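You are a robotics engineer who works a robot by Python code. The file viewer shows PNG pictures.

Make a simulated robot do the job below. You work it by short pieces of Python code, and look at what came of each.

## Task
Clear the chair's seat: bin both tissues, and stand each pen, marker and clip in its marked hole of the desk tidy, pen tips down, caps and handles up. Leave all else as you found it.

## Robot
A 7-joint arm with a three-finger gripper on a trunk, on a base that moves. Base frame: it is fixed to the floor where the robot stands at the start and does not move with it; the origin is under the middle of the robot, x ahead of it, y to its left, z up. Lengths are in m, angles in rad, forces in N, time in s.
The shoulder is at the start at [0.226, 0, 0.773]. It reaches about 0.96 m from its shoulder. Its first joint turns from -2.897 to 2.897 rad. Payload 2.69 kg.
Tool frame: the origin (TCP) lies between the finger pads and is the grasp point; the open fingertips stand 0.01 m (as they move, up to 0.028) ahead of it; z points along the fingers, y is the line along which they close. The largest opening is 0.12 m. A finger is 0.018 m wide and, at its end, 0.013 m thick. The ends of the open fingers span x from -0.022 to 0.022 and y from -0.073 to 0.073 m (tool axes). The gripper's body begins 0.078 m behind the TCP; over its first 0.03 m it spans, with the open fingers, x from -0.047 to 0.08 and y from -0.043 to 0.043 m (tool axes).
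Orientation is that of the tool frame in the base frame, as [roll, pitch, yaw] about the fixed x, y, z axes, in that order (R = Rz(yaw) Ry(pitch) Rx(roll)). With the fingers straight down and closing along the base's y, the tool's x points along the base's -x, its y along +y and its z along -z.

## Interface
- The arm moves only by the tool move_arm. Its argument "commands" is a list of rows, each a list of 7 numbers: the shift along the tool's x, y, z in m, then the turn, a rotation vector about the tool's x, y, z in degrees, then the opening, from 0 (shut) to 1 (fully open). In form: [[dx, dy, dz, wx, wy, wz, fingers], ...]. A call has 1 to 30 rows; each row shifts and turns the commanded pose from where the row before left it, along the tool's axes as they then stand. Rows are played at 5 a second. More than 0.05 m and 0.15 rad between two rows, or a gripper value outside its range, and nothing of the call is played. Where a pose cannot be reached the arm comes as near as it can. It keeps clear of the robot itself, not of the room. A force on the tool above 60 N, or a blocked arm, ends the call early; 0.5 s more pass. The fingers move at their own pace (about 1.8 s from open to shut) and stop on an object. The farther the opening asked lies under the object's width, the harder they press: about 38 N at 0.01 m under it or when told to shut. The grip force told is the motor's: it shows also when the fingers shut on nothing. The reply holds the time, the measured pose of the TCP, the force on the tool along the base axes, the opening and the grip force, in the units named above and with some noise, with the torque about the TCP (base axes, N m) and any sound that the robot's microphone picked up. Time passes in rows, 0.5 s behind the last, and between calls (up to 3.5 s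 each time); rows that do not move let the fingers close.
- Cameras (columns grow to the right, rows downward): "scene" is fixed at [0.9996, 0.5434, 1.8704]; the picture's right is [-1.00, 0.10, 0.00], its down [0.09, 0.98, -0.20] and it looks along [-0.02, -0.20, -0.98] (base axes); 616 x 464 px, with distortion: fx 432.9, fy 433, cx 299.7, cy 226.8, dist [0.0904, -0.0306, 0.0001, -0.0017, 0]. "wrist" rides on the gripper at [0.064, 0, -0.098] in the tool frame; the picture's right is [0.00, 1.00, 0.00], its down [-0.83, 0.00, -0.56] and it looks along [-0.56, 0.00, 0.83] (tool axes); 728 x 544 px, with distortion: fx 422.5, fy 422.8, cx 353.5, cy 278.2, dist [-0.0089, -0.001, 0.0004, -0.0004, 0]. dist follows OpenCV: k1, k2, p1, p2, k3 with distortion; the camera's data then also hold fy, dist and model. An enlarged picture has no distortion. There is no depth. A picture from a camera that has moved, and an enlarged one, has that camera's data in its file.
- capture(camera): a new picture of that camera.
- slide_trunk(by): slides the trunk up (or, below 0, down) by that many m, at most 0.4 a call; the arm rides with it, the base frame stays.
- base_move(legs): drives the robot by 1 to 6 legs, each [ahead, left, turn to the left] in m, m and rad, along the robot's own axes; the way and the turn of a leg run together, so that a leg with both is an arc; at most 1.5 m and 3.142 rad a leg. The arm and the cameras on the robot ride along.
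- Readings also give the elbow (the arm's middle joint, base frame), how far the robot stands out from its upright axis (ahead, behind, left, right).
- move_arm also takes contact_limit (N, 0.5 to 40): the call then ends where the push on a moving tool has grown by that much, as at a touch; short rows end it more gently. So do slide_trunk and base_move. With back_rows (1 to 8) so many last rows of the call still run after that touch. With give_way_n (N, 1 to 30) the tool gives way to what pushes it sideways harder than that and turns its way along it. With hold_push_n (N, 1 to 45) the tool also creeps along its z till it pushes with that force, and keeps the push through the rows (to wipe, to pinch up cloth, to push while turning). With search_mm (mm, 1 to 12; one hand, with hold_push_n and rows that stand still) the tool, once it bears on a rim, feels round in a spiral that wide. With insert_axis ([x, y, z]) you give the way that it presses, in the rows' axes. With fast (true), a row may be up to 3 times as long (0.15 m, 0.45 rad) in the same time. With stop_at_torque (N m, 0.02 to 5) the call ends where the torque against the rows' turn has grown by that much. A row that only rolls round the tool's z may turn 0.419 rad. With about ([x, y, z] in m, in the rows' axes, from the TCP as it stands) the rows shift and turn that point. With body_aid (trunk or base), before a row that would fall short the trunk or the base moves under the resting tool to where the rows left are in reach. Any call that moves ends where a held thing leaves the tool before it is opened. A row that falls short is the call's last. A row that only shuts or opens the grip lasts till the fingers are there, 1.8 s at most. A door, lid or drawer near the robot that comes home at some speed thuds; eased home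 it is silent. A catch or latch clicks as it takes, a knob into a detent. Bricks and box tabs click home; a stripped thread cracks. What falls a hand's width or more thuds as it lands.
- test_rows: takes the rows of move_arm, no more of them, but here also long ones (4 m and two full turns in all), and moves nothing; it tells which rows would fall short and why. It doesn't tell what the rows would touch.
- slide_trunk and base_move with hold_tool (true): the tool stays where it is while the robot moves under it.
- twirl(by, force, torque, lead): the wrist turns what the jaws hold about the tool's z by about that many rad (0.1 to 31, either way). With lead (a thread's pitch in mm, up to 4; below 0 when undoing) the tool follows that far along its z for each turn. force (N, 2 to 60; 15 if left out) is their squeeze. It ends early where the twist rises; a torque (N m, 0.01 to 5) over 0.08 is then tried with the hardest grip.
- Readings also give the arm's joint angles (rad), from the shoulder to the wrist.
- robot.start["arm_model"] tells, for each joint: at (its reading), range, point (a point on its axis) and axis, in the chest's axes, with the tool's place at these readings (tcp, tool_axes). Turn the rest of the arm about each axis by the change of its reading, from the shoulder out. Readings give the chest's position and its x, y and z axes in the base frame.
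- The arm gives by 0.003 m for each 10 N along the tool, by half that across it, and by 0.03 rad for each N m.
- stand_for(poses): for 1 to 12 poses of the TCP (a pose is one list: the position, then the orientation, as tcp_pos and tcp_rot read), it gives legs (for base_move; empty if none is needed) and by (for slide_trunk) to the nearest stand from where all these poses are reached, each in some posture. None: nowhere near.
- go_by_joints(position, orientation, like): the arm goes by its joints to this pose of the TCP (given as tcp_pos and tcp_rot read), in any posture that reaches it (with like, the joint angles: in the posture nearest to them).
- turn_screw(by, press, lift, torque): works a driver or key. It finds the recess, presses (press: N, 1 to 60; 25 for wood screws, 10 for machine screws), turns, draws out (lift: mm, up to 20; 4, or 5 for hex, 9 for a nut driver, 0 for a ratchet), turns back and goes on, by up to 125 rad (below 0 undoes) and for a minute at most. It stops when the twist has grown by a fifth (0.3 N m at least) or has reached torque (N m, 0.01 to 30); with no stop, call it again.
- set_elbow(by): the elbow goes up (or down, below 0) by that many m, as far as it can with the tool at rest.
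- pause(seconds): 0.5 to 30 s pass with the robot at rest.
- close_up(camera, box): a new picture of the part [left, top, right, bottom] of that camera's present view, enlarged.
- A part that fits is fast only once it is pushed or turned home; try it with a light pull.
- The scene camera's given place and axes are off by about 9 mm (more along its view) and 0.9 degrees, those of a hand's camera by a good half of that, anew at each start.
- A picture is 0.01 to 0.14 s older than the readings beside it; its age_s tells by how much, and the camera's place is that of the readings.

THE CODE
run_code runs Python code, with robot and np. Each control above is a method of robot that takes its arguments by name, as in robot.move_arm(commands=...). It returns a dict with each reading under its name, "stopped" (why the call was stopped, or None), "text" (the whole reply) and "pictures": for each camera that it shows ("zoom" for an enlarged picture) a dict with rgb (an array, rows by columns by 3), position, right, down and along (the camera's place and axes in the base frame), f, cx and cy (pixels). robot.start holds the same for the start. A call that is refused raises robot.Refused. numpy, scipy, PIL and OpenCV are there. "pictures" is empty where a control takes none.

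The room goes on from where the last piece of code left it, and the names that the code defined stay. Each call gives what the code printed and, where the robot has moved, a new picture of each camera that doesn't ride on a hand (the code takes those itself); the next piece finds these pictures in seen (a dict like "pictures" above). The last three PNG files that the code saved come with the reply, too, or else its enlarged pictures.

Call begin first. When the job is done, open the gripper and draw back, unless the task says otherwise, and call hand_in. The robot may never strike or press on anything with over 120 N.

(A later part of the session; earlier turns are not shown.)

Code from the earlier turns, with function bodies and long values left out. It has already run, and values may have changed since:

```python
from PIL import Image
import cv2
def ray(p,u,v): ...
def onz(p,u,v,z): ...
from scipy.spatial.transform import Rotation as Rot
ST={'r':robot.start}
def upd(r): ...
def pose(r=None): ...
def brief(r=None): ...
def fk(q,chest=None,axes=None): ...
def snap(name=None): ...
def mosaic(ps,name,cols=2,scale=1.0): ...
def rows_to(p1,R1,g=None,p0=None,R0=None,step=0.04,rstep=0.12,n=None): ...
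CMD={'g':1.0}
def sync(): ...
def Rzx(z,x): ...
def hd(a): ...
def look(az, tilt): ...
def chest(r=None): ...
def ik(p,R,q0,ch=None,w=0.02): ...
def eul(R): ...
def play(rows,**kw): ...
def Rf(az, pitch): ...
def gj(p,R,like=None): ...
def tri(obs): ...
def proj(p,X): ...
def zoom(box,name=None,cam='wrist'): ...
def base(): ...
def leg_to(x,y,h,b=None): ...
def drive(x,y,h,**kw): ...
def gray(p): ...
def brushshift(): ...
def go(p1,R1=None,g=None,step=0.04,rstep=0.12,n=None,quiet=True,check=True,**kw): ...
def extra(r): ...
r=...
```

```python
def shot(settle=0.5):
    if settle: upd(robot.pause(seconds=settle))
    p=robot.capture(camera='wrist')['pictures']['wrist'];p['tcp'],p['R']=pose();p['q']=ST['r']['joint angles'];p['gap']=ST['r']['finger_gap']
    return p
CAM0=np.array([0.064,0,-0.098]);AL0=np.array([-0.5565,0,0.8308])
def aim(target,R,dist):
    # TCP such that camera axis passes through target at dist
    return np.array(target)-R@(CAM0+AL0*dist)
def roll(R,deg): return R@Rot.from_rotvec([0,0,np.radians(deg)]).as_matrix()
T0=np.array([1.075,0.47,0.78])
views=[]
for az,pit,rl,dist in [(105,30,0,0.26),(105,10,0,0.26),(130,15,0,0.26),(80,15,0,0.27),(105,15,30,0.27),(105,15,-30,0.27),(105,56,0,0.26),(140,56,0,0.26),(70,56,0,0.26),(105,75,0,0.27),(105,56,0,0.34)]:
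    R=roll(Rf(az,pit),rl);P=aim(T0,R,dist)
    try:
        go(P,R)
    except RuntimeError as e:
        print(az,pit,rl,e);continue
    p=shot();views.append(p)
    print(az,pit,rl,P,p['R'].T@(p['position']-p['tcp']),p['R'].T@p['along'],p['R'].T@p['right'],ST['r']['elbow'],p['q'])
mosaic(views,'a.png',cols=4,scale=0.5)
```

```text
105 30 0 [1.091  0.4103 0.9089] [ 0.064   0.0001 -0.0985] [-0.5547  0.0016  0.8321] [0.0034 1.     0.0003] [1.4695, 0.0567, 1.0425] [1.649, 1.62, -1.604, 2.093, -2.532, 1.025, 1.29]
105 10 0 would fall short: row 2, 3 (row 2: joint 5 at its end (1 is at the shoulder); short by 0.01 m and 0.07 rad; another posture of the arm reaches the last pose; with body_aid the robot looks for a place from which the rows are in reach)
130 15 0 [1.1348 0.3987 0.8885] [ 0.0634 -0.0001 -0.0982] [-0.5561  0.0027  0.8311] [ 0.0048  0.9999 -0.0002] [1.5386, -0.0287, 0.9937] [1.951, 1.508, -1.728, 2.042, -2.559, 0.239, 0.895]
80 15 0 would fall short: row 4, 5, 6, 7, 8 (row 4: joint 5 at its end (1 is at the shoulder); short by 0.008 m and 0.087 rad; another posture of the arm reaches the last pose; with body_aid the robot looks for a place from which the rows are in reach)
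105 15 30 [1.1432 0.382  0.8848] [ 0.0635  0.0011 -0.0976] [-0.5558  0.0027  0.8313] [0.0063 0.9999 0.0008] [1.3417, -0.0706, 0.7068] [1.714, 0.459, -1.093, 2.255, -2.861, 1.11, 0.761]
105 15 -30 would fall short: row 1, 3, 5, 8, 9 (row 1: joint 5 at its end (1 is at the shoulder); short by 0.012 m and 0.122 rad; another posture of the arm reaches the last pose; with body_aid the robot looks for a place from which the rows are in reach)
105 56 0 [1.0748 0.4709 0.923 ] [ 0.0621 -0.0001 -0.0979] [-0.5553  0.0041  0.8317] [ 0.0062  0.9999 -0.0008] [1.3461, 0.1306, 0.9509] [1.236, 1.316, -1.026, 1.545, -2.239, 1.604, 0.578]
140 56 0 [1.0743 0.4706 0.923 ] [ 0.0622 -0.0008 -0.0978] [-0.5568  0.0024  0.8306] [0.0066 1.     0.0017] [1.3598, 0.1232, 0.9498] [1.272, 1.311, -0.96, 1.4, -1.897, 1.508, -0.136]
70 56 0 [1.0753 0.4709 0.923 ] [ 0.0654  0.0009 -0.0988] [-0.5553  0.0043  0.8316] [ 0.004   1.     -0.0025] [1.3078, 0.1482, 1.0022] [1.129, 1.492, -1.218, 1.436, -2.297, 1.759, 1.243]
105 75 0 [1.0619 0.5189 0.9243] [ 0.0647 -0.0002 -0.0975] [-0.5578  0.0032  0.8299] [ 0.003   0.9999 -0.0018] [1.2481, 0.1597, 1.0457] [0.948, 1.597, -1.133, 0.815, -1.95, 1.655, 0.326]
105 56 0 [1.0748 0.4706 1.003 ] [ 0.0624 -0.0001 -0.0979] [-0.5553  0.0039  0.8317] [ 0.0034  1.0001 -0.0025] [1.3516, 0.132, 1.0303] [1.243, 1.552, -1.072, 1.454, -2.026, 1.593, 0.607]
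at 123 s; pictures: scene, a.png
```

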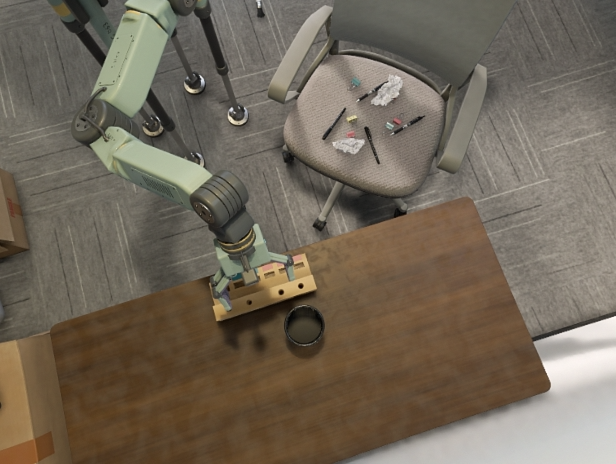

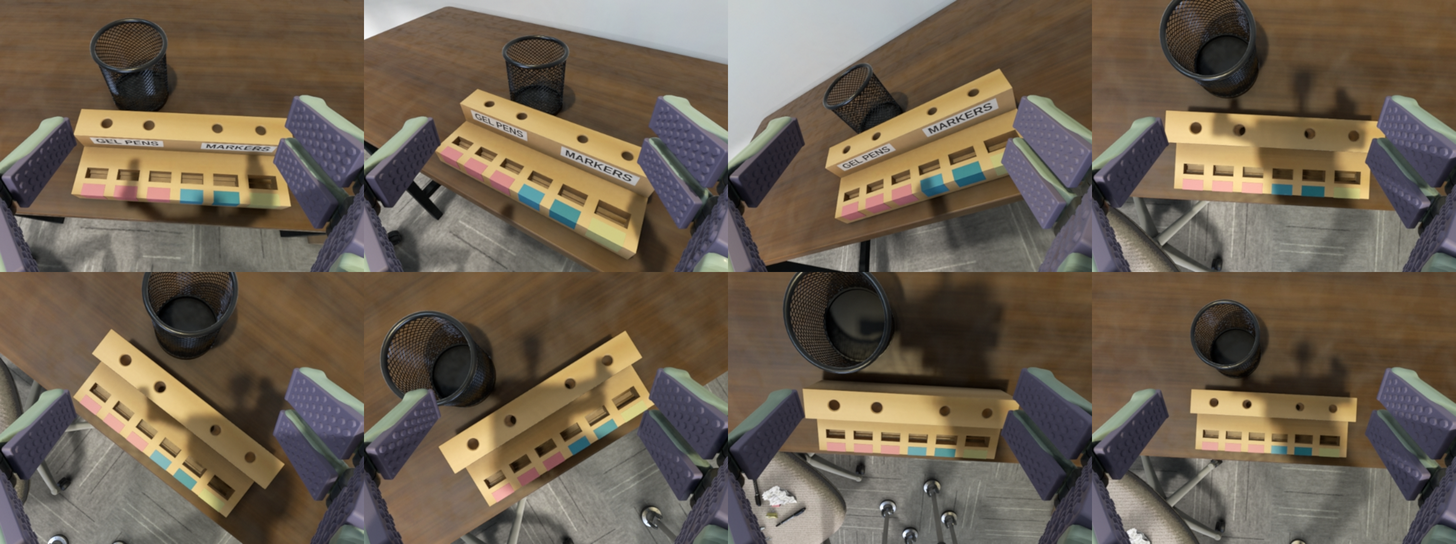

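```python
from scipy.sparse import lil_matrix
sift=cv2.SIFT_create(nfeatures=4000,contrastThreshold=0.015)
fmask=np.full((544,728),255,np.uint8)
cv2.fillPoly(fmask,[np.array([[0,310],[85,228],[145,225],[162,295],[60,425],[90,544],[0,544]]),np.array([[728,240],[640,182],[580,185],[535,325],[620,465],[605,544],[728,544]])],0)
Kw=np.array([[422.5,0,353.5],[0,422.8,278.2],[0,0,1]]);Dw=np.array([-0.0089,-0.001,0.0004,-0.0004,0])
def feats(p):
    g=cv2.createCLAHE(2.0,(4,4)).apply(gray(p))
    k,d=sift.detectAndCompute(g,fmask);uv=np.array([x.pt for x in k])
    p['uv']=uv;p['des']=d;p['xy']=cv2.undistortPoints(uv[:,None,:],Kw,Dw)[:,0]
def camR(p): return np.column_stack([p['right'],p['down'],p['along']])
def tracks_of(vs,tol=0.02):
    for p in vs:
        if 'des' not in p: feats(p)
    par={}
    def find(a):
        while par.setdefault(a,a)!=a: a=par[a]
        return a
    bf=cv2.BFMatcher()
    for i in range(len(vs)):
        for j in range(i+1,len(vs)):
            a,b=vs[i],vs[j];t=b['position']-a['position']
            if np.linalg.norm(t)<0.02: continue
            t=t/np.linalg.norm(t)
            ms=[m for m,n in bf.knnMatch(a['des'],b['des'],k=2) if m.distance<0.72*n.distance]
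            for m in ms:
                da=camR(a)@np.r_[a['xy'][m.queryIdx],1];db=camR(b)@np.r_[b['xy'][m.trainIdx],1]
                n=np.cross(t,da);n/=np.linalg.norm(n)
                if abs(n@db)/np.linalg.norm(db)<tol: par[find((i,m.queryIdx))]=find((j,m.trainIdx))
    T={}
    for a in list(par): T.setdefault(find(a),[]).append(a)
    out=[]
    for t in T.values():
        if len(t)<3 or len({i for i,_ in t})<len(t): continue
        X,res=tri([(vs[i],*vs[i]['uv'][k]) for i,k in t])
        ds=[(X-vs[i]['position'])@vs[i]['along'] for i,k in t]
        if min(ds)>0.08 and max(ds)<1.5 and max(res)/np.mean(ds)<0.025: out.append((t,X))
    return out
TR=tracks_of(views);print(len(TR),[sum(any(i==v for i,_ in t) for t,_ in TR) for v in range(len(views))])
RC0=np.column_stack([[0,1,0],[-0.8308,0,-0.5565],[-0.5565,0,0.8308]]).astype(float)
RC0=Rot.from_matrix(RC0).as_matrix()
def ba(vs,TR,src='tcp',sp=0.0007,sr=0.002,spx=0.7):
    nv=len(vs);nt=len(TR)
    if src=='tcp': C=[(p['tcp']+p['R']@CAM0,p['R']@RC0) for p in vs]
    else: C=[(np.array(p['position']),Rot.from_matrix(camR(p)).as_matrix()) for p in vs]
    vi=np.array([i for t,_ in TR for i,k in t]);ti=np.array([n for n,(t,_) in enumerate(TR) for i,k in t]);xy=np.array([vs[i]['xy'][k] for t,_ in TR for i,k in t])
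    Cp=np.array([c[0] for c in C]);CR=np.array([c[1] for c in C])
    def cams(x):
        d=x[6:6+6*nv].reshape(nv,6)
        Rr=Rot.from_rotvec(d[:,3:]).as_matrix()@CR
        return Cp+d[:,:3]+Rr@x[:3],Rr@Rot.from_rotvec(x[3:6]).as_matrix(),d
    def f(x):
        P,Rr,d=cams(x);X=x[6+6*nv:].reshape(nt,3)
        c=np.einsum('nji,nj->ni',Rr[vi],X[ti]-P[vi])
        e=(c[:,:2]/c[:,2:]-xy)*422.5/spx
        n=np.linalg.norm(e,axis=1,keepdims=True);e=e*np.sqrt(np.log1p(n*n/4)*4)/np.maximum(n,1e-9)
        return np.r_[e.ravel(),(d[:,:3]/sp).ravel(),(d[:,3:]/sr).ravel(),x[:3]/0.005,x[3:6]/0.01]
    x0=np.r_[np.zeros(6+6*nv),np.array([X for _,X in TR]).ravel()]
    m=len(f(x0));Sp=lil_matrix((m,len(x0)),dtype=int)
    for n in range(len(vi)):
        Sp[2*n:2*n+2,:6]=1;Sp[2*n:2*n+2,6+6*vi[n]:12+6*vi[n]]=1;Sp[2*n:2*n+2,6+6*nv+3*ti[n]:9+6*nv+3*ti[n]]=1
    Sp[2*len(vi):,:6+6*nv]=1
    from scipy.optimize._numdiff import approx_derivative,group_columns
    import scipy.sparse as sps, scipy.sparse.linalg as spl
    Sp=Sp.tocsr();gr=group_columns(Sp);x=x0.copy();lam=1e-4
    for it in range(40):
        e=f(x);J=approx_derivative(f,x,sparsity=(Sp,gr),abs_step=1e-7,method='2-point');H=(J.T@J).tocsc()
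        while True:
            dx=spl.spsolve(H+lam*sps.diags(H.diagonal()),-J.T@e)
            if (f(x+dx)**2).sum()<(e**2).sum() or lam>1e3: break
            lam*=10
        x=x+dx;lam=max(lam/10,1e-9)
        if (e**2).sum()-(f(x)**2).sum()<1e-3: break
    e=f(x);P,Rr,d=cams(x)
    cov=np.array([spl.spsolve(H,np.eye(len(x))[k])[k] for k in range(6)])
    print(src,'he',x[:6],'sd',np.sqrt(cov),'px',np.median(np.abs(e[:2*len(vi)]))*spx,'prior',(e[2*len(vi):]**2).sum());print(np.round(d*1000,1))
    return x[:6],P,Rr,x[6+6*nv:].reshape(nt,3)
o1=ba(views,TR,'tcp');o2=ba(views,TR,'pic')
```

```text
562 [23, 17, 18, 432, 428, 348, 150, 525]
tcp he [-0.0001 -0.0026 -0.001   0.0047 -0.0065 -0.0043] sd [0.0008 0.0007 0.0028 0.002  0.0019 0.0034] px 0.06884135144736585 prior 15.708622430853534
[[-0.   1.   0.2  1.5  0.4  0.6]
 [ 0.1 -0.3 -0.7 -0.4 -0.6 -1.3]
 [ 0.2 -0.2  0.3 -0.2 -0.5 -0.3]
 [ 0.2 -0.3 -0.7 -0.1 -0.1  1.1]
 [-0.5  0.1 -0.1 -1.1  0.3  2.4]
 [ 0.2 -0.1  0.7  0.6 -0.7 -1.6]
 [-0.8 -0.1  0.6 -1.3  0.5 -0.7]
 [ 0.6 -0.2 -0.2  0.3  0.1 -1. ]]
pic he [ 0.001  -0.0021  0.0009  0.0038 -0.0086 -0.0042] sd [0.0008 0.0007 0.0028 0.002  0.0019 0.0034] px 0.06931255275087425 prior 17.236834380057726
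[[ 0.3  0.9 -0.3  0.6 -0.7  0.7]
 [ 0.2 -0.6 -0.8 -0.4 -0.9 -1. ]
 [ 0.2 -0.3  0.8 -0.   0.3 -0.4]
 [ 0.1  0.6  0.2 -0.9  0.4 -0.3]
 [-0.6  0.4  0.7 -0.3  0.2 -0.6]
 [-0.2 -0.4 -0.8  1.1  0.3 -0.3]
 [-0.5 -0.9  0.3  0.4 -0.   0.6]
 [ 0.5  0.3 -0.1 -0.1  0.4  0.8]]
at 123 s; pictures: none, as the robot has not moved
```

```python
go([1.05,0.25,1.0],Rf(120,56),quiet=False)
p1=np.array([1.0,0.3,1.0]);R1=Rf(120,20)
q,e1,e2=ik(p1,R1,[1.6,1.5,-1.5,2.2,0.4,-0.8,-1.8]);print(q,e1,e2,fk(q,*chest())[2][3])
try: gj(p1,R1,q)
except robot.Refused as e: print(e)
```

```text
t 124.5 pos [1.0503, 0.2506, 0.9984] rot [3.138, -0.594, 2.096] F [-0.1, 0.4, 0.5] gap 0.1201 gf 0.2 q [1.494, 1.497, -1.042, 2.201, -1.799, 1.681, 0.866] stopped None
  err [ 0.0003  0.0006 -0.0016] [ 0.002  -0.0023 -0.0004] elbow [1.4296, 0.0919, 1.0248]
[ 1.6476  1.6612 -1.4534  2.3832  0.5629 -1.0462 -1.8015] 2.2083799250328703e-05 0.0001963885660289369 [1.4686 0.0575 1.07  ]
t 129.4 pos [0.9999, 0.2992, 0.9993] rot [-3.136, -1.228, 2.088] F [0.2, -0.1, 0.6] gap 0.1201 gf 0.1 q [1.649, 1.658, -1.463, 2.386, 0.545, -1.044, -1.791] stopped None
  elbow [1.4702, 0.0572, 1.072] err [-0.0001 -0.0008 -0.0007]
at 129 s; pictures: scene
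```

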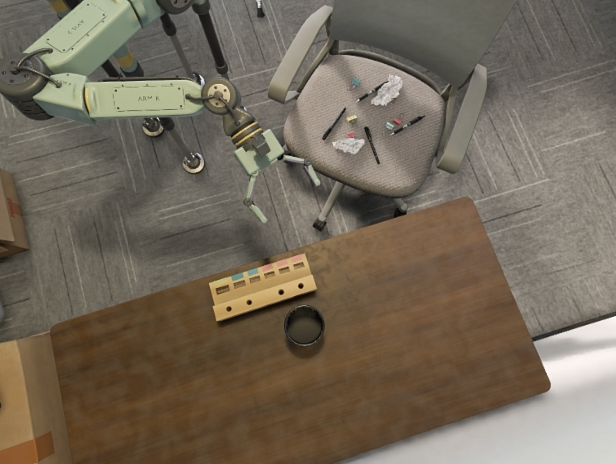

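```python
for az,pit,rl,dist in [(103,0,0,0.26),(80,15,0,0.27),(103,15,-30,0.27),(103,40,0,0.24)]:
    R=roll(Rf(az,pit),rl);P=aim(T0,R,dist)
    try: go(P,R)
    except RuntimeError as e:
        print(az,pit,rl,e);continue
    p=shot();views.append(p);print(az,pit,rl,P,ST['r']['elbow'],p['q'])
go([1.0,0.3,0.95],Rf(120,40))
go([0.82,0.05,0.85],Rf(170,56),quiet=False)
SC=np.array([0.725,-0.06,0.47])
R=Rf(180,56);go(aim(SC,R,0.36),R,quiet=False)
p=shot();sviews=[p];Image.fromarray(p['rgb']).save('a.png')
```

```text
103 0 0 [1.1015 0.355  0.8607] [1.4863, -0.0133, 0.8806] [1.84, 1.178, -1.918, 2.251, -0.52, -1.04, -1.564]
80 15 0 [1.0577 0.3718 0.896 ] [1.3699, 0.0927, 0.8808] [1.356, 1.145, -1.538, 2.133, -0.122, -1.742, -1.787]
103 15 -30 [1.0561 0.3603 0.8848] [1.4601, 0.059, 0.9667] [1.623, 1.414, -1.747, 2.271, 0.035, -1.227, -2.155]
103 40 0 [1.0824 0.4379 0.8985] [1.4335, 0.0855, 0.9862] [1.518, 1.429, -1.41, 1.908, 0.785, -1.243, -2.162]
t 142.0 pos [0.8204, 0.0486, 0.8503] rot [-3.138, -0.591, 2.968] F [1.0, 1.0, -0.7] gap 0.1201 gf 0.1 q [1.066, 1.463, -1.471, 2.313, 1.204, -1.239, -2.48] stopped None
  err [ 0.0004 -0.0014  0.0003] [-0.0034 -0.0019  0.0029] elbow [1.2858, 0.1512, 0.9927]
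t 143.7 pos [0.7237, -0.0592, 0.7146] rot [3.141, -0.595, 3.138] F [0.0, -0.1, 0.3] gap 0.1201 gf 0.0 q [0.709, 1.272, -1.754, 2.136, 0.827, -1.126, -2.386] stopped None
  err [-0.0007  0.0008  0.0017] [ 0.0005  0.0016 -0.0039] elbow [1.1583, 0.1359, 0.917]
at 144 s; pictures: scene, a.png
```

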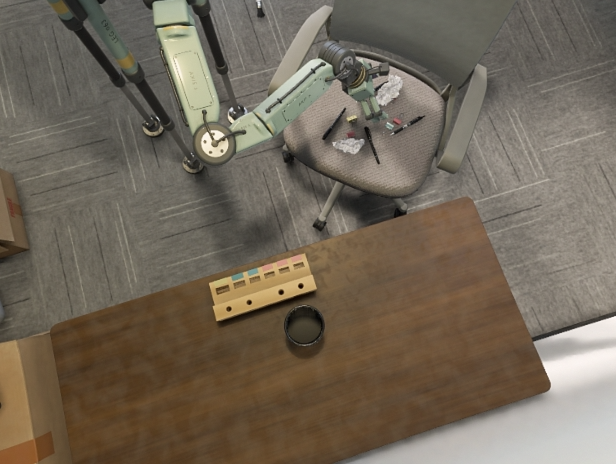

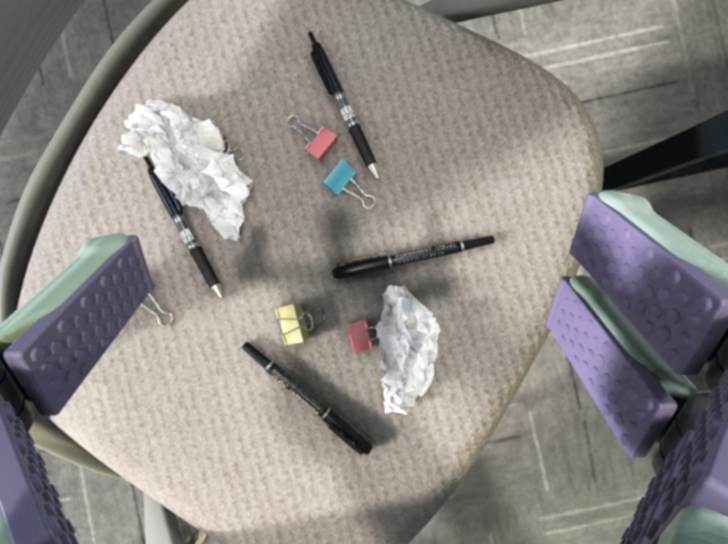

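```python
zs_=[]
for az,pit,dist in [(180,40,0.30),(215,45,0.30),(240,56,0.29),(270,75,0.29),(300,90,0.29),(345,90,0.29),(30,90,0.29),(75,90,0.29)]:
    R=Rf(az,pit);P=aim(SC,R,dist)
    try: go(P,R)
    except RuntimeError as e:
        print(az,pit,e);continue
    p=shot();sviews.append(p);print(az,pit,P,ST['r']['elbow'],p['q'])
    if az in(180,240):
        for X in ([0.79,-0.08,0.46],[0.66,-0.05,0.46]):
            u,v=proj(p,X);zs_.append(zoom([u-100,v-75,u+100,v+75]))
mosaic(sviews,'a.png',cols=3,scale=0.66);mosaic(zs_,'b.png')
```

```text
180 40 [ 0.7747 -0.06    0.6461] [1.2741, 0.1017, 0.843] [1.068, 1.07, -2.101, 2.232, 0.284, -0.805, -2.353]
215 45 [ 0.753  -0.0404  0.6497] [1.1048, 0.1327, 1.0931] [0.529, 1.836, -2.419, 1.929, 0.86, 0.119, -2.522]
240 56 [ 0.7246 -0.0607  0.643 ] [1.0113, 0.0775, 1.1253] [0.202, 1.923, -2.562, 1.672, 0.093, 0.454, -1.861]
270 75 [ 0.725  -0.1171  0.6333] [0.9465, 0.0099, 1.1333] [-0.061, 1.958, -2.56, 1.635, -0.55, 0.588, -1.527]
300 90 [ 0.7737 -0.1443  0.6129] [0.9309, -0.0226, 1.1478] [-0.169, 1.997, -2.567, 1.864, -1.227, 0.553, -1.278]
345 90 [ 0.8191 -0.0852  0.6129] [1.024, 0.0989, 1.0842] [0.286, 1.791, -2.244, 1.979, -1.623, 0.871, -2.032]
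t 157.7 pos [0.8089, -0.0155, 0.6135] rot [3.139, -0.003, 0.479] F [-0.5, 0.4, -0.6] gap 0.1201 gf 0.1 q [0.382, 1.785, -2.246, 1.868, -1.532, 0.869, -3.012] stopped None
  err [-0.0004 -0.0042  0.0006] [-0.0008 -0.0039 -0.0446] elbow [1.0553, 0.1156, 1.0815]
['out of reach, approached as far as the arm can: row 7 (row 7: joint 7 at its end (1 is at the shoulder); short by 0.004 m and 0.035 rad)']
30 90 [ 0.8093 -0.0113  0.6129] [1.0553, 0.1156, 1.0815] [0.38, 1.787, -2.246, 1.869, -1.534, 0.869, -3.007]
75 90 would fall short: row 1, 2, 3, 4, 5, 6, 7 (row 1: joint 7 at its end (1 is at the shoulder); short by 0.011 m and 0.122 rad; another posture of the arm reaches the last pose; with body_aid the robot looks for a place from which the rows are in reach)
at 158 s; pictures: scene, a.png, b.png
```

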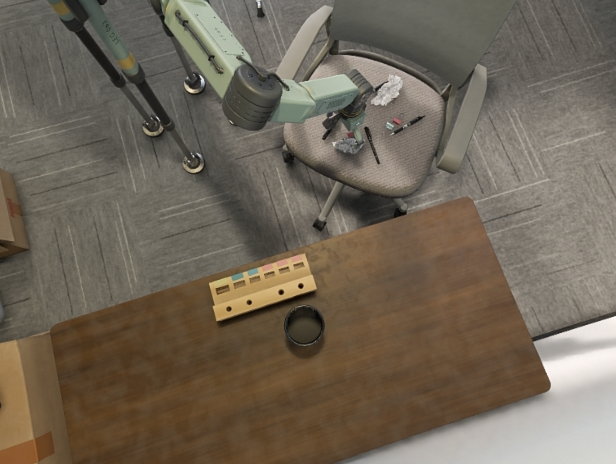

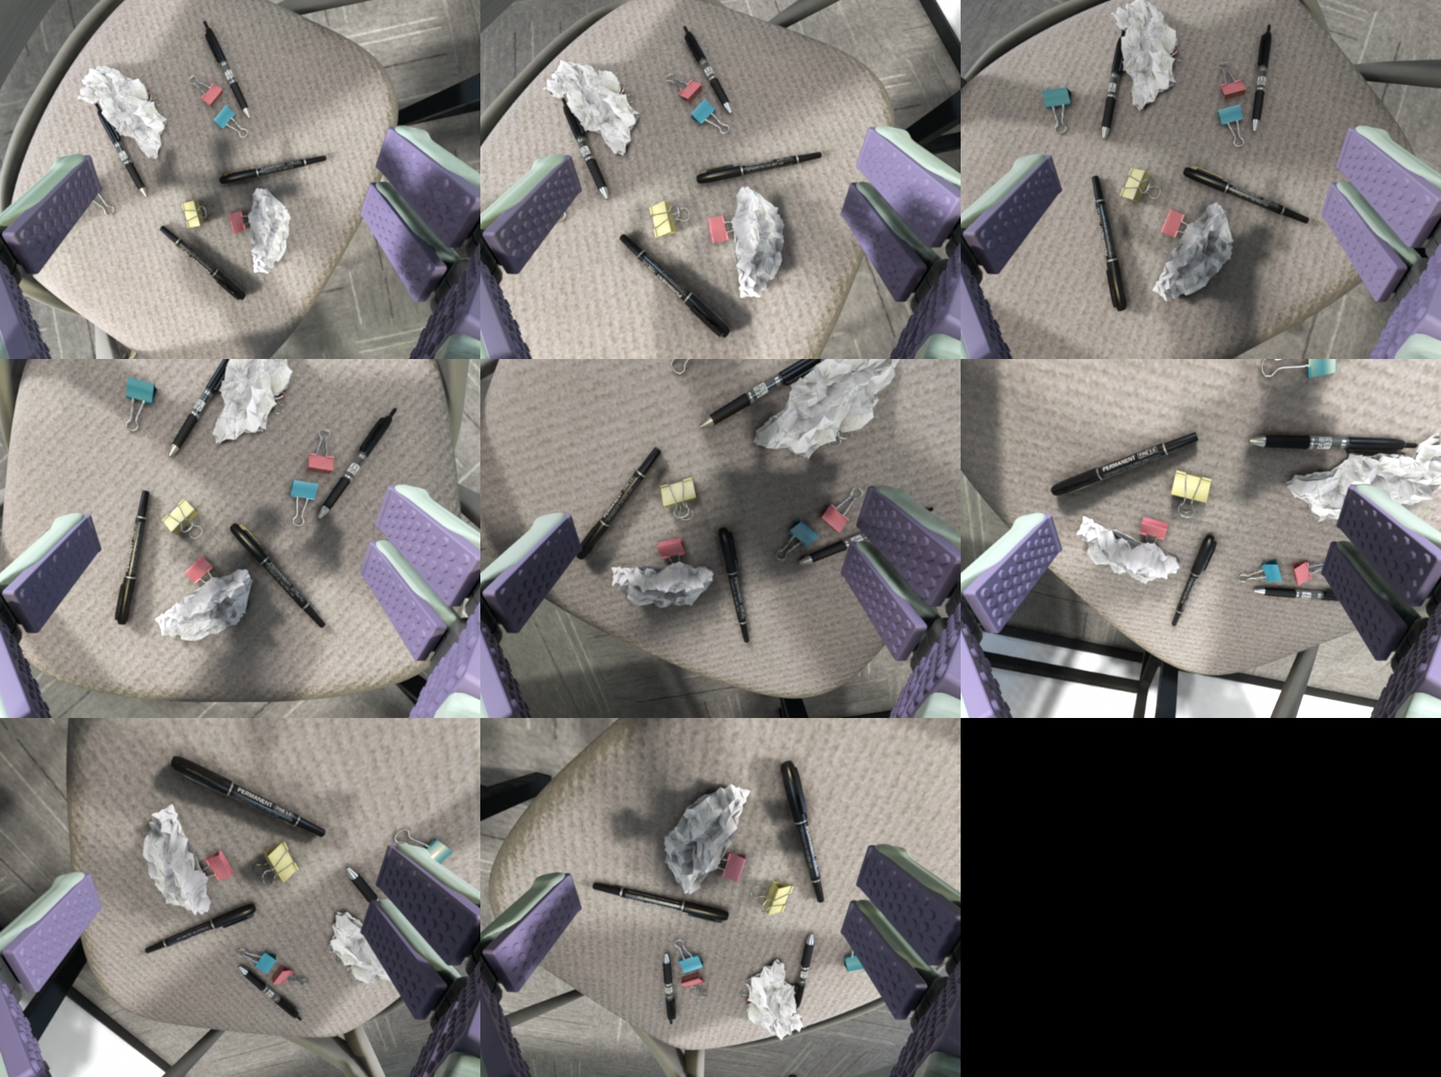

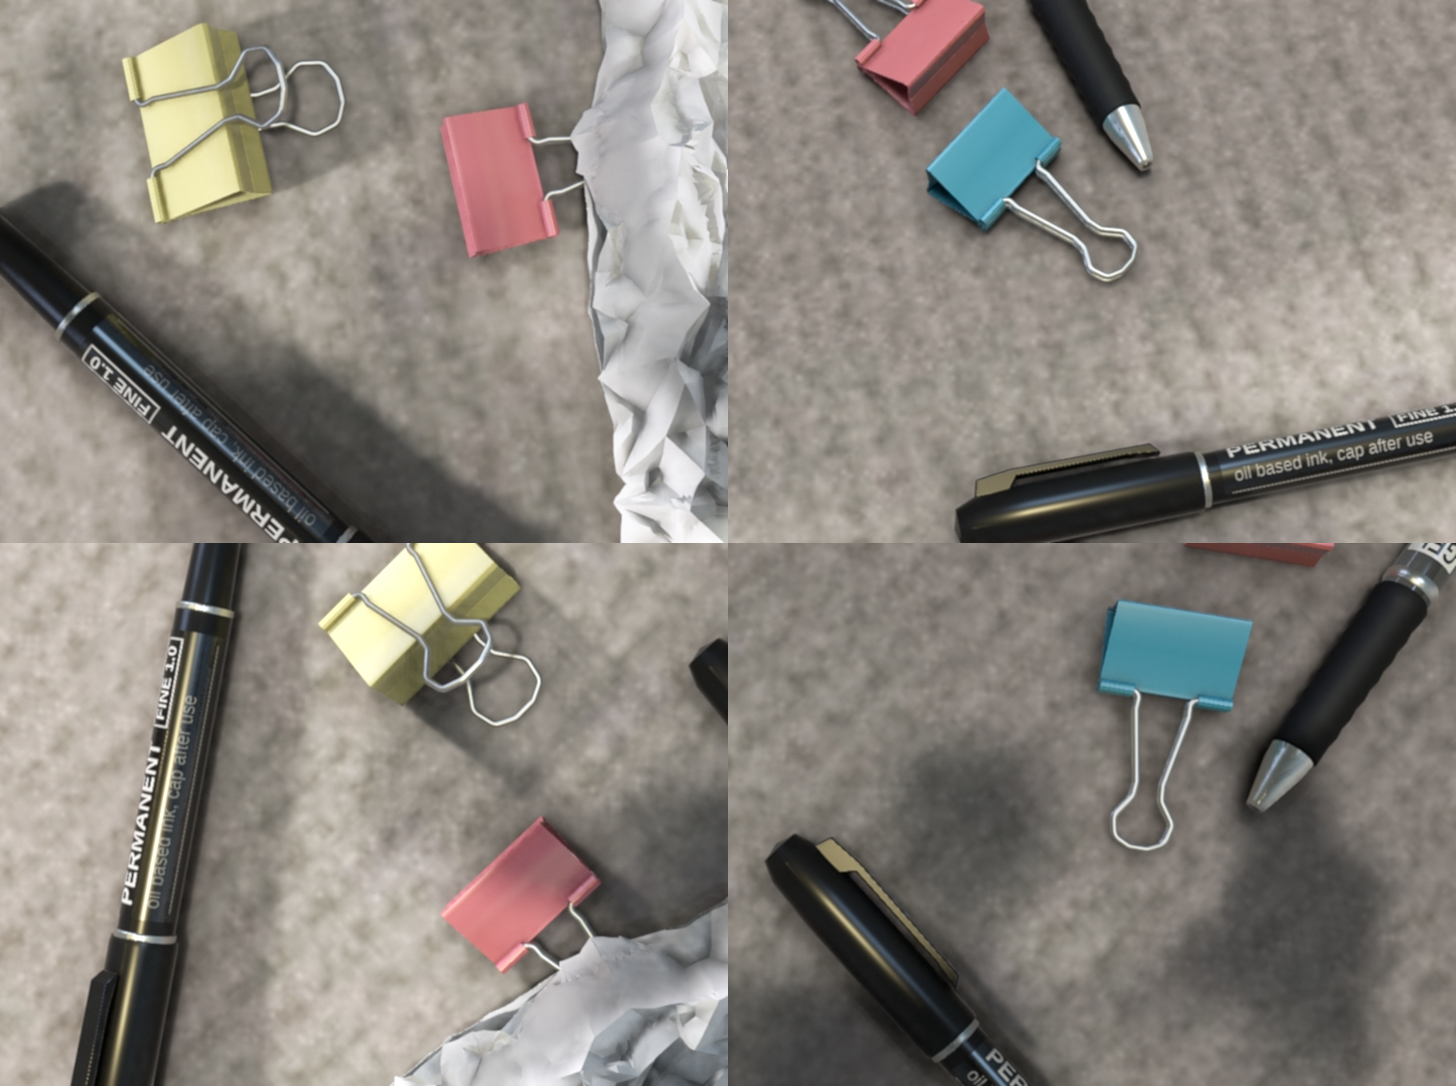

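```python
HE={'x':o1[0].copy()}
def cal(p,x=None):
    # calibrated camera from tcp pose and picture pose (mean of both)
    x=HE['x'] if x is None else x
    Pp=np.array(p['position']);Rp=Rot.from_matrix(camR(p))
    if 'tcp' in p:
        Pt=p['tcp']+p['R']@CAM0;Rt=Rot.from_matrix(p['R']@RC0)
        Pp=(Pp+Pt)/2;Rp=Rot.concatenate([Rp,Rt]).mean()
    Rm=Rp.as_matrix();P=Pp+Rm@x[:3];Rm=Rm@Rot.from_rotvec(x[3:6]).as_matrix()
    q=dict(p);q['position']=P;q['right'],q['down'],q['along']=Rm.T
    return q
def projN(p,X):
    d=np.array(X)-p['position'];z=d@p['along'];x=d@p['right']/z;y=d@p['down']/z
    if 'dist' in p:
        k1,k2,p1,p2,k3=p['dist'];r2=x*x+y*y;s=1+k1*r2+k2*r2*r2
        x,y=x*s+2*p1*x*y+p2*(r2+2*x*x),y*s+p1*(r2+2*y*y)+2*p2*x*y
    return p['f']*x+p['cx'],p.get('fy',p['f'])*y+p['cy']
def rect(p,O,ex,ey,w,h,res,img=None):
    # picture of the plane through O; right=ex, down=ey
    a,b=np.meshgrid((np.arange(w)-w/2)*res,(np.arange(h)-h/2)*res)
    X=np.array(O)+a[...,None]*np.array(ex)+b[...,None]*np.array(ey)
    u,v=projN(p,X)
    return cv2.remap(p['rgb'] if img is None else img,u.astype(np.float32),v.astype(np.float32),cv2.INTER_CUBIC),u,v
def feats_rect(p,O,w,h,res):
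    q=cal(p);im,u,v=rect(q,O,[1,0,0],[0,-1,0],w,h,res)
    m=cv2.erode(rect(q,O,[1,0,0],[0,-1,0],w,h,res,fmask)[0],np.ones((15,15),np.uint8));m=((m>250)*255).astype(np.uint8)
    g=cv2.createCLAHE(2.0,(6,6)).apply(cv2.cvtColor(im,cv2.COLOR_RGB2GRAY))
    k,d=sift.detectAndCompute(g,m);ab=np.array([x.pt for x in k])-0.25
    X=np.array(O)+(ab[:,:1]-w/2)*res*np.array([1,0,0])+(ab[:,1:]-h/2)*res*np.array([0,-1,0])
    uv=np.column_stack(projN(q,X));p['uv']=uv;p['des']=d;p['xy']=cv2.undistortPoints(uv[:,None,:],Kw,Dw)[:,0]
for p in views: feats_rect(p,[1.07,0.52,0.75],900,700,0.0006)
for p in sviews: feats_rect(p,[0.73,-0.06,0.46],800,800,0.0006)
TR1=tracks_of(views);TR2=tracks_of(sviews)
print(len(TR1),[sum(any(i==v for i,_ in t) for t,_ in TR1) for v in range(len(views))])
print(len(TR2),[sum(any(i==v for i,_ in t) for t,_ in TR2) for v in range(len(sviews))])
allv=views+sviews;TRa=TR1+[([(i+len(views),k) for i,k in t],X) for t,X in TR2]
o1=ba(allv,TRa,'tcp',spx=0.5);o2=ba(allv,TRa,'pic',spx=0.5)
```

```text
379 [66, 56, 85, 229, 201, 193, 32, 253, 30, 78, 75, 69]
2876 [1827, 1826, 1580, 1347, 1371, 1270, 1461, 1477]
tcp he [ 0.0005 -0.0016  0.0005  0.0046 -0.0068 -0.0043] sd [0.0003 0.0003 0.0019 0.0007 0.0007 0.0012] px 0.06379241101660507 prior 36.73047919944155
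[[-0.   0.5 -0.   1.4  0.8 -0.1]
 [ 0.7 -0.5 -0.6 -1.2  0.1  0.4]
 [ 0.7  0.2 -0.5  0.2  0.2  1.8]
 [ 0.1 -0.2 -0.7 -0.2 -0.8  0.9]
 [-0.6 -0.6 -0.  -0.5 -0.   2.3]
 [ 0.6  0.2  0.7  0.2 -1.2 -1.6]
 [-0.8  0.1  0.1 -1.   0.2 -0.3]
 [ 0.5 -0.4 -0.2  0.6 -0.6 -1.2]
 [-0.4  0.3 -0.2  0.2 -1.3 -1.6]
 [ 0.   0.2  1.1 -0.  -0.2  0.1]
 [-0.1  0.2  0.5 -0.6  1.9  0.2]
 [-0.5 -0.1 -0.3  0.9 -0.8 -2. ]
 [ 0.3 -0.2  0.   0.5  0.9  1.5]
 [-0.1  0.  -0.6  0.  -0.3 -0.6]
 [-0.   0.4 -0.2 -0.8  0.9 -0. ]
 [ 0.5 -0.3 -0.2  0.5  0.6 -0.1]
 [-0.1 -0.4  0.4  1.  -2.1 -0.6]
 [-0.4 -0.1  0.5 -0.2 -0.7  0.7]
 [-0.6  0.  -0.1  1.4 -0.7 -0.9]
 [ 0.6  0.5  0.2 -1.8  0.9  0.4]]
pic he [ 0.0013 -0.0018  0.0025  0.0039 -0.0096 -0.001 ] sd [0.0003 0.0003 0.0019 0.0007 0.0007 0.0012] px 0.06367887313134493 prior 36.50762797414191
[[ 0.   0.5 -0.6  0.4 -0.6  0. ]
 [ 1.  -0.8 -0.5 -0.9  0.2  0.5]
 [ 0.2 -0.2  0.4 -0.6  1.2  1. ]
 [-0.2  0.7  0.2 -0.7  0.1 -0.4]
 [-0.6  0.1  0.8  1.1  0.5 -0.5]
 [-0.4 -0.2 -0.9  0.6  0.5 -0.1]
 [-0.4 -0.6  0.  -0.4  0.8  0.9]
 [ 0.3  0.2 -0.1  0.3  0.3  0.7]
 [-0.3  0.5  0.6  0.1 -0.  -2.1]
 [-0.4  0.2  0.4 -0.7  0.1  0.9]
 [ 0.7 -0.2 -0.4 -0.1 -0.1 -0.4]
 [ 0.1 -0.2  0.1  1.5 -2.5 -1.6]
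 [ 0.4  0.5  0.1 -1.2 -0.2  1.4]
 [ 0.5  0.6  0.2 -0.1  0.8  0.2]
 [-0.3 -0.3  0.   0.8  0.2 -1.1]
 [ 0.2 -0.7 -0.3  0.2 -0.3 -1.1]
 [-0.3 -0.6  0.3 -0.2 -0.8  0. ]
 [-0.6  0.2 -1.  -0.7 -0.5 -0.1]
 [ 0.   0.7  0.4  0.8 -0.5  0.7]
 [ 0.1 -0.2  0.2 -0.2  1.1 -0.3]]
at 158 s; pictures: none, as the robot has not moved
```

```python
sync()
go([0.78,-0.06,0.66],Rf(300,90))
go([0.75,-0.06,0.66],Rf(220,70))
R=Rf(190,56)
new=[]
for P in ([0.725,-0.06,0.78],[0.66,0.02,0.66],[0.80,0.02,0.62],[0.78,-0.12,0.58],[0.66,-0.08,0.58],[0.73,-0.05,0.54]):
    try: go(P,R)
    except RuntimeError as e:
        print(P,e);continue
    p=shot();new.append(p);print(P,ST['r']['elbow'],p['q'])
go([0.73,-0.05,0.66],R)
for p in new: feats_rect(p,[0.73,-0.06,0.46],800,800,0.0006)
sviews+=new
TR2=tracks_of(sviews);TR2=[t for t in TR2 if len(t[0])>=5]
allv=views+sviews;TRa=TR1+[([(i+len(views),k) for i,k in t],X) for t,X in TR2]
import io,contextlib
def qba(*a,**k):
    s=io.StringIO()
    with contextlib.redirect_stdout(s): o=ba(*a,**k)
    print(s.getvalue().split('\n')[0]);return o
o1=qba(allv,TRa,'tcp',spx=0.5,sp=0.0005,sr=0.0012);o2=qba(allv,TRa,'pic',spx=0.5,sp=0.0005,sr=0.0012)
mosaic(new,'a.png',cols=3,scale=0.66)
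```

```text
[0.725, -0.06, 0.78] [1.1377, 0.1366, 1.1279] [0.644, 1.878, -1.901, 2.155, -1.925, 0.637, 0.768]
[0.66, 0.02, 0.66] [1.0878, 0.1324, 1.0368] [0.497, 1.642, -2.105, 1.716, -1.864, 0.464, 0.457]
[0.8, 0.02, 0.62] [1.2135, 0.1588, 1.0087] [0.846, 1.588, -2.183, 2.051, -2.248, 0.483, 0.607]
[0.78, -0.12, 0.58] [1.169, 0.132, 0.8904] [0.728, 1.241, -2.147, 2.133, -2.623, 0.852, 0.845]
[0.66, -0.08, 0.58] [1.079, 0.1103, 0.9149] [0.461, 1.302, -2.011, 1.749, -2.327, 0.695, 0.689]
[0.73, -0.05, 0.54] [1.1477, 0.1297, 0.8976] [0.653, 1.265, -2.131, 1.838, -2.445, 0.63, 0.672]
tcp he [ 0.0005 -0.0016  0.0025  0.004  -0.0067 -0.0047] sd [0.0002 0.0002 0.0008 0.0004 0.0004 0.0008] px 0.07142691466285422 prior 121.57061538456315
pic he [ 0.0013 -0.0019  0.0045  0.0037 -0.0093 -0.0022] sd [0.0002 0.0002 0.0008 0.0004 0.0004 0.0008] px 0.07151358557021885 prior 114.10068451155843
at 177 s; pictures: scene, a.png
```

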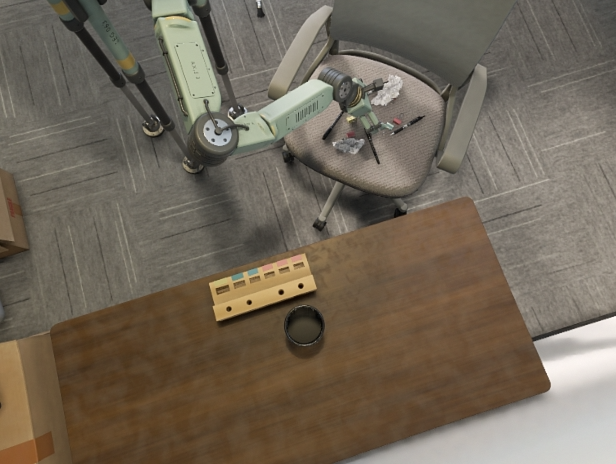

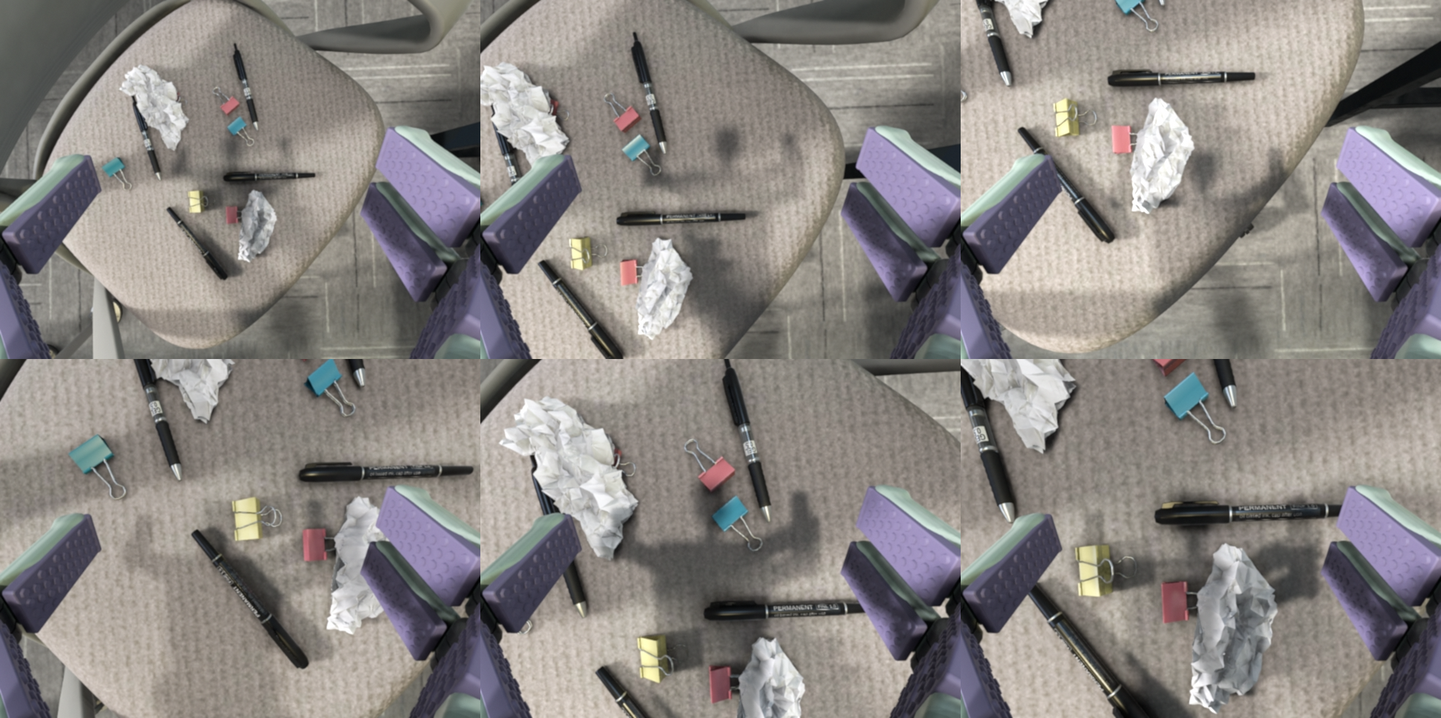

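```python
HE['x']=(o1[0]+o2[0])/2
HE['t']=o1[0].copy();HE['t'][2]=0.0032
def withpose(p,P,Rm):
    q=dict(p);q['position']=P;q['right'],q['down'],q['along']=Rm.T;return q
BP=(o1[1]+o2[1])/2;BR=[Rot.from_matrix([a,b]).mean().as_matrix() for a,b in zip(o1[2],o2[2])]
bv=[withpose(p,BP[i],BR[i]) for i,p in enumerate(allv)]
tv=bv[:len(views)];sv=bv[len(views):]
XX=(o1[3]+o2[3])/2;Xt=XX[:len(TR1)];Xs=XX[len(TR1):]
h,e=np.histogram(Xt[:,2],bins=np.arange(0.70,0.86,0.002));print([(round(a,3),int(b)) for a,b in zip(e,h) if b>1])
m=(Xs[:,2]>0.40)&(Xs[:,2]<0.5)&(np.hypot(Xs[:,0]-0.72,Xs[:,1]+0.07)<0.19);Xs_=Xs[m]
def poly(x,y):
    x=(np.asarray(x)-0.72)/0.15;y=(np.asarray(y)+0.07)/0.15
    return np.stack([x**i*y**j for i in range(5) for j in range(5-i)],-1)
w=np.ones(len(Xs_),bool)
for it in range(8):
    cf=np.linalg.lstsq(poly(Xs_[w,0],Xs_[w,1]),Xs_[w,2],rcond=None)[0];res=Xs_[:,2]-poly(Xs_[:,0],Xs_[:,1])@cf;w=np.abs(res)<max(0.001,2*res[w].std())
print(w.sum(),len(w),res[w].std())
seatz=lambda x,y: poly(x,y)@cf
xs=np.arange(0.56,0.89,0.04);print('     ',xs)
for y in np.arange(0.08,-0.25,-0.04): print(round(y,2),seatz(xs,y+0*xs))
def grid(im,O,w,h,res,ex=(1,0),ey=(0,-1),stepm=0.02,lab=2):
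    im=im.copy()
    x0=O[0]-w/2*res;y0=O[1]+h/2*res
    for k in range(int(np.ceil(x0/stepm)),int((x0+w*res)/stepm)+1):
        u=int(round((k*stepm-x0)/res));cv2.line(im,(u,0),(u,10),(255,255,0),1)
        if k%lab==0: cv2.putText(im,'%.2f'%(k*stepm),(u-16,24),0,0.42,(255,255,0),1)
    for k in range(int(np.ceil((y0-h*res)/stepm)),int(y0/stepm)+1):
        v=int(round((y0-k*stepm)/res));cv2.line(im,(0,v),(10,v),(255,255,0),1)
        if k%lab==0: cv2.putText(im,'%.2f'%(k*stepm),(12,v+4),0,0.42,(255,255,0),1)
    return im
def seatortho(p,O=(0.72,-0.07),w=1000,h=1000,res=0.0004,dz=0.005):
    a,b=np.meshgrid((np.arange(w)-w/2)*res+O[0],-(np.arange(h)-h/2)*res+O[1])
    rr=np.hypot(a-0.72,b+0.07);k=np.minimum(1,0.19/np.maximum(rr,1e-6))
    X=np.stack([a,b,seatz(0.72+(a-0.72)*k,-0.07+(b+0.07)*k)+dz],-1);u,v=projN(p,X)
    return grid(cv2.remap(p['rgb'],u.astype(np.float32),v.astype(np.float32),cv2.INTER_CUBIC),O,w,h,res)
Image.fromarray(seatortho(sv[8])).save('a.png')
```

```text
[(np.float64(0.736), 2), (np.float64(0.738), 59), (np.float64(0.74), 35), (np.float64(0.75), 2), (np.float64(0.76), 2), (np.float64(0.764), 18), (np.float64(0.766), 8), (np.float64(0.78), 2), (np.float64(0.784), 4), (np.float64(0.796), 13), (np.float64(0.798), 2), (np.float64(0.802), 2), (np.float64(0.818), 2)]
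1765 1902 0.00017296181758767157
      [0.56 0.6  0.64 0.68 0.72 0.76 0.8  0.84 0.88]
0.08 [0.4645 0.4645 0.4645 0.4645 0.4645 0.4645 0.4644 0.4643 0.4641]
0.04 [0.4644 0.4644 0.4645 0.4645 0.4645 0.4645 0.4645 0.4645 0.4644]
0.0 [0.4644 0.4644 0.4644 0.4644 0.4645 0.4645 0.4646 0.4646 0.4645]
-0.04 [0.4644 0.4644 0.4644 0.4644 0.4644 0.4645 0.4645 0.4645 0.4646]
-0.08 [0.4644 0.4643 0.4643 0.4643 0.4644 0.4644 0.4644 0.4645 0.4645]
-0.12 [0.4644 0.4643 0.4643 0.4643 0.4643 0.4643 0.4644 0.4644 0.4644]
-0.16 [0.4643 0.4643 0.4643 0.4643 0.4643 0.4643 0.4643 0.4643 0.4643]
-0.2 [0.4642 0.4642 0.4643 0.4643 0.4642 0.4642 0.4642 0.4642 0.4642]
-0.24 [0.4639 0.464  0.4641 0.4641 0.4642 0.4642 0.4642 0.4642 0.4641]
at 177 s; pictures: a.png
```

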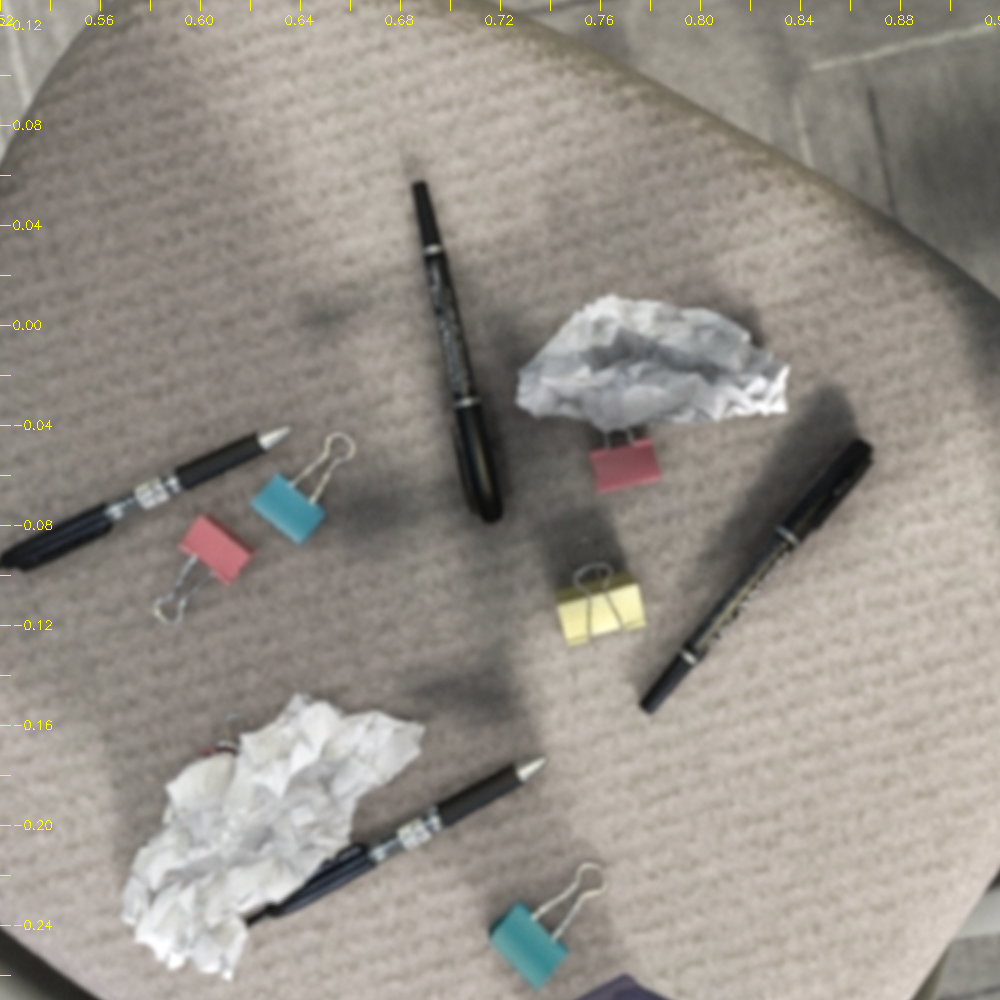

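```python
ZS=0.4645
def ortho(p,O,z,w,h,res,stepm=0.01,lab=2):
    im=rect(p,[O[0],O[1],z],[1,0,0],[0,-1,0],w,h,res)[0];return grid(im,O,w,h,res,stepm=stepm,lab=lab)
def blend(ps,O,z,w,h,res):
    return np.median([rect(p,[O[0],O[1],z],[1,0,0],[0,-1,0],w,h,res)[0] for p in ps],axis=0).astype(np.uint8)
O=(1.08,0.46)
sel=[tv[i] for i in (0,3,4,5,7,11,1)]
# find plane heights by photo-consistency
def cons(ps,O,z,w,h,res):
    ims=[cv2.cvtColor(rect(p,[O[0],O[1],z],hd(13),hd(-77),w,h,res)[0],cv2.COLOR_RGB2LAB)[...,1:].astype(float) for p in ps]
    ims=[i-cv2.GaussianBlur(i,(0,0),8) for i in ims];return np.std(ims,axis=0).mean()
a=grid(blend(sel,O,0.7655,1400,700,0.0002),O,1400,700,0.0002,stepm=0.01);b=grid(blend(sel,O,0.797,1400,700,0.0002),O,1400,700,0.0002,stepm=0.01)
Image.fromarray(a).save('a.png');Image.fromarray(b).save('b.png')
```

```text
at 177 s; pictures: a.png, b.png
```

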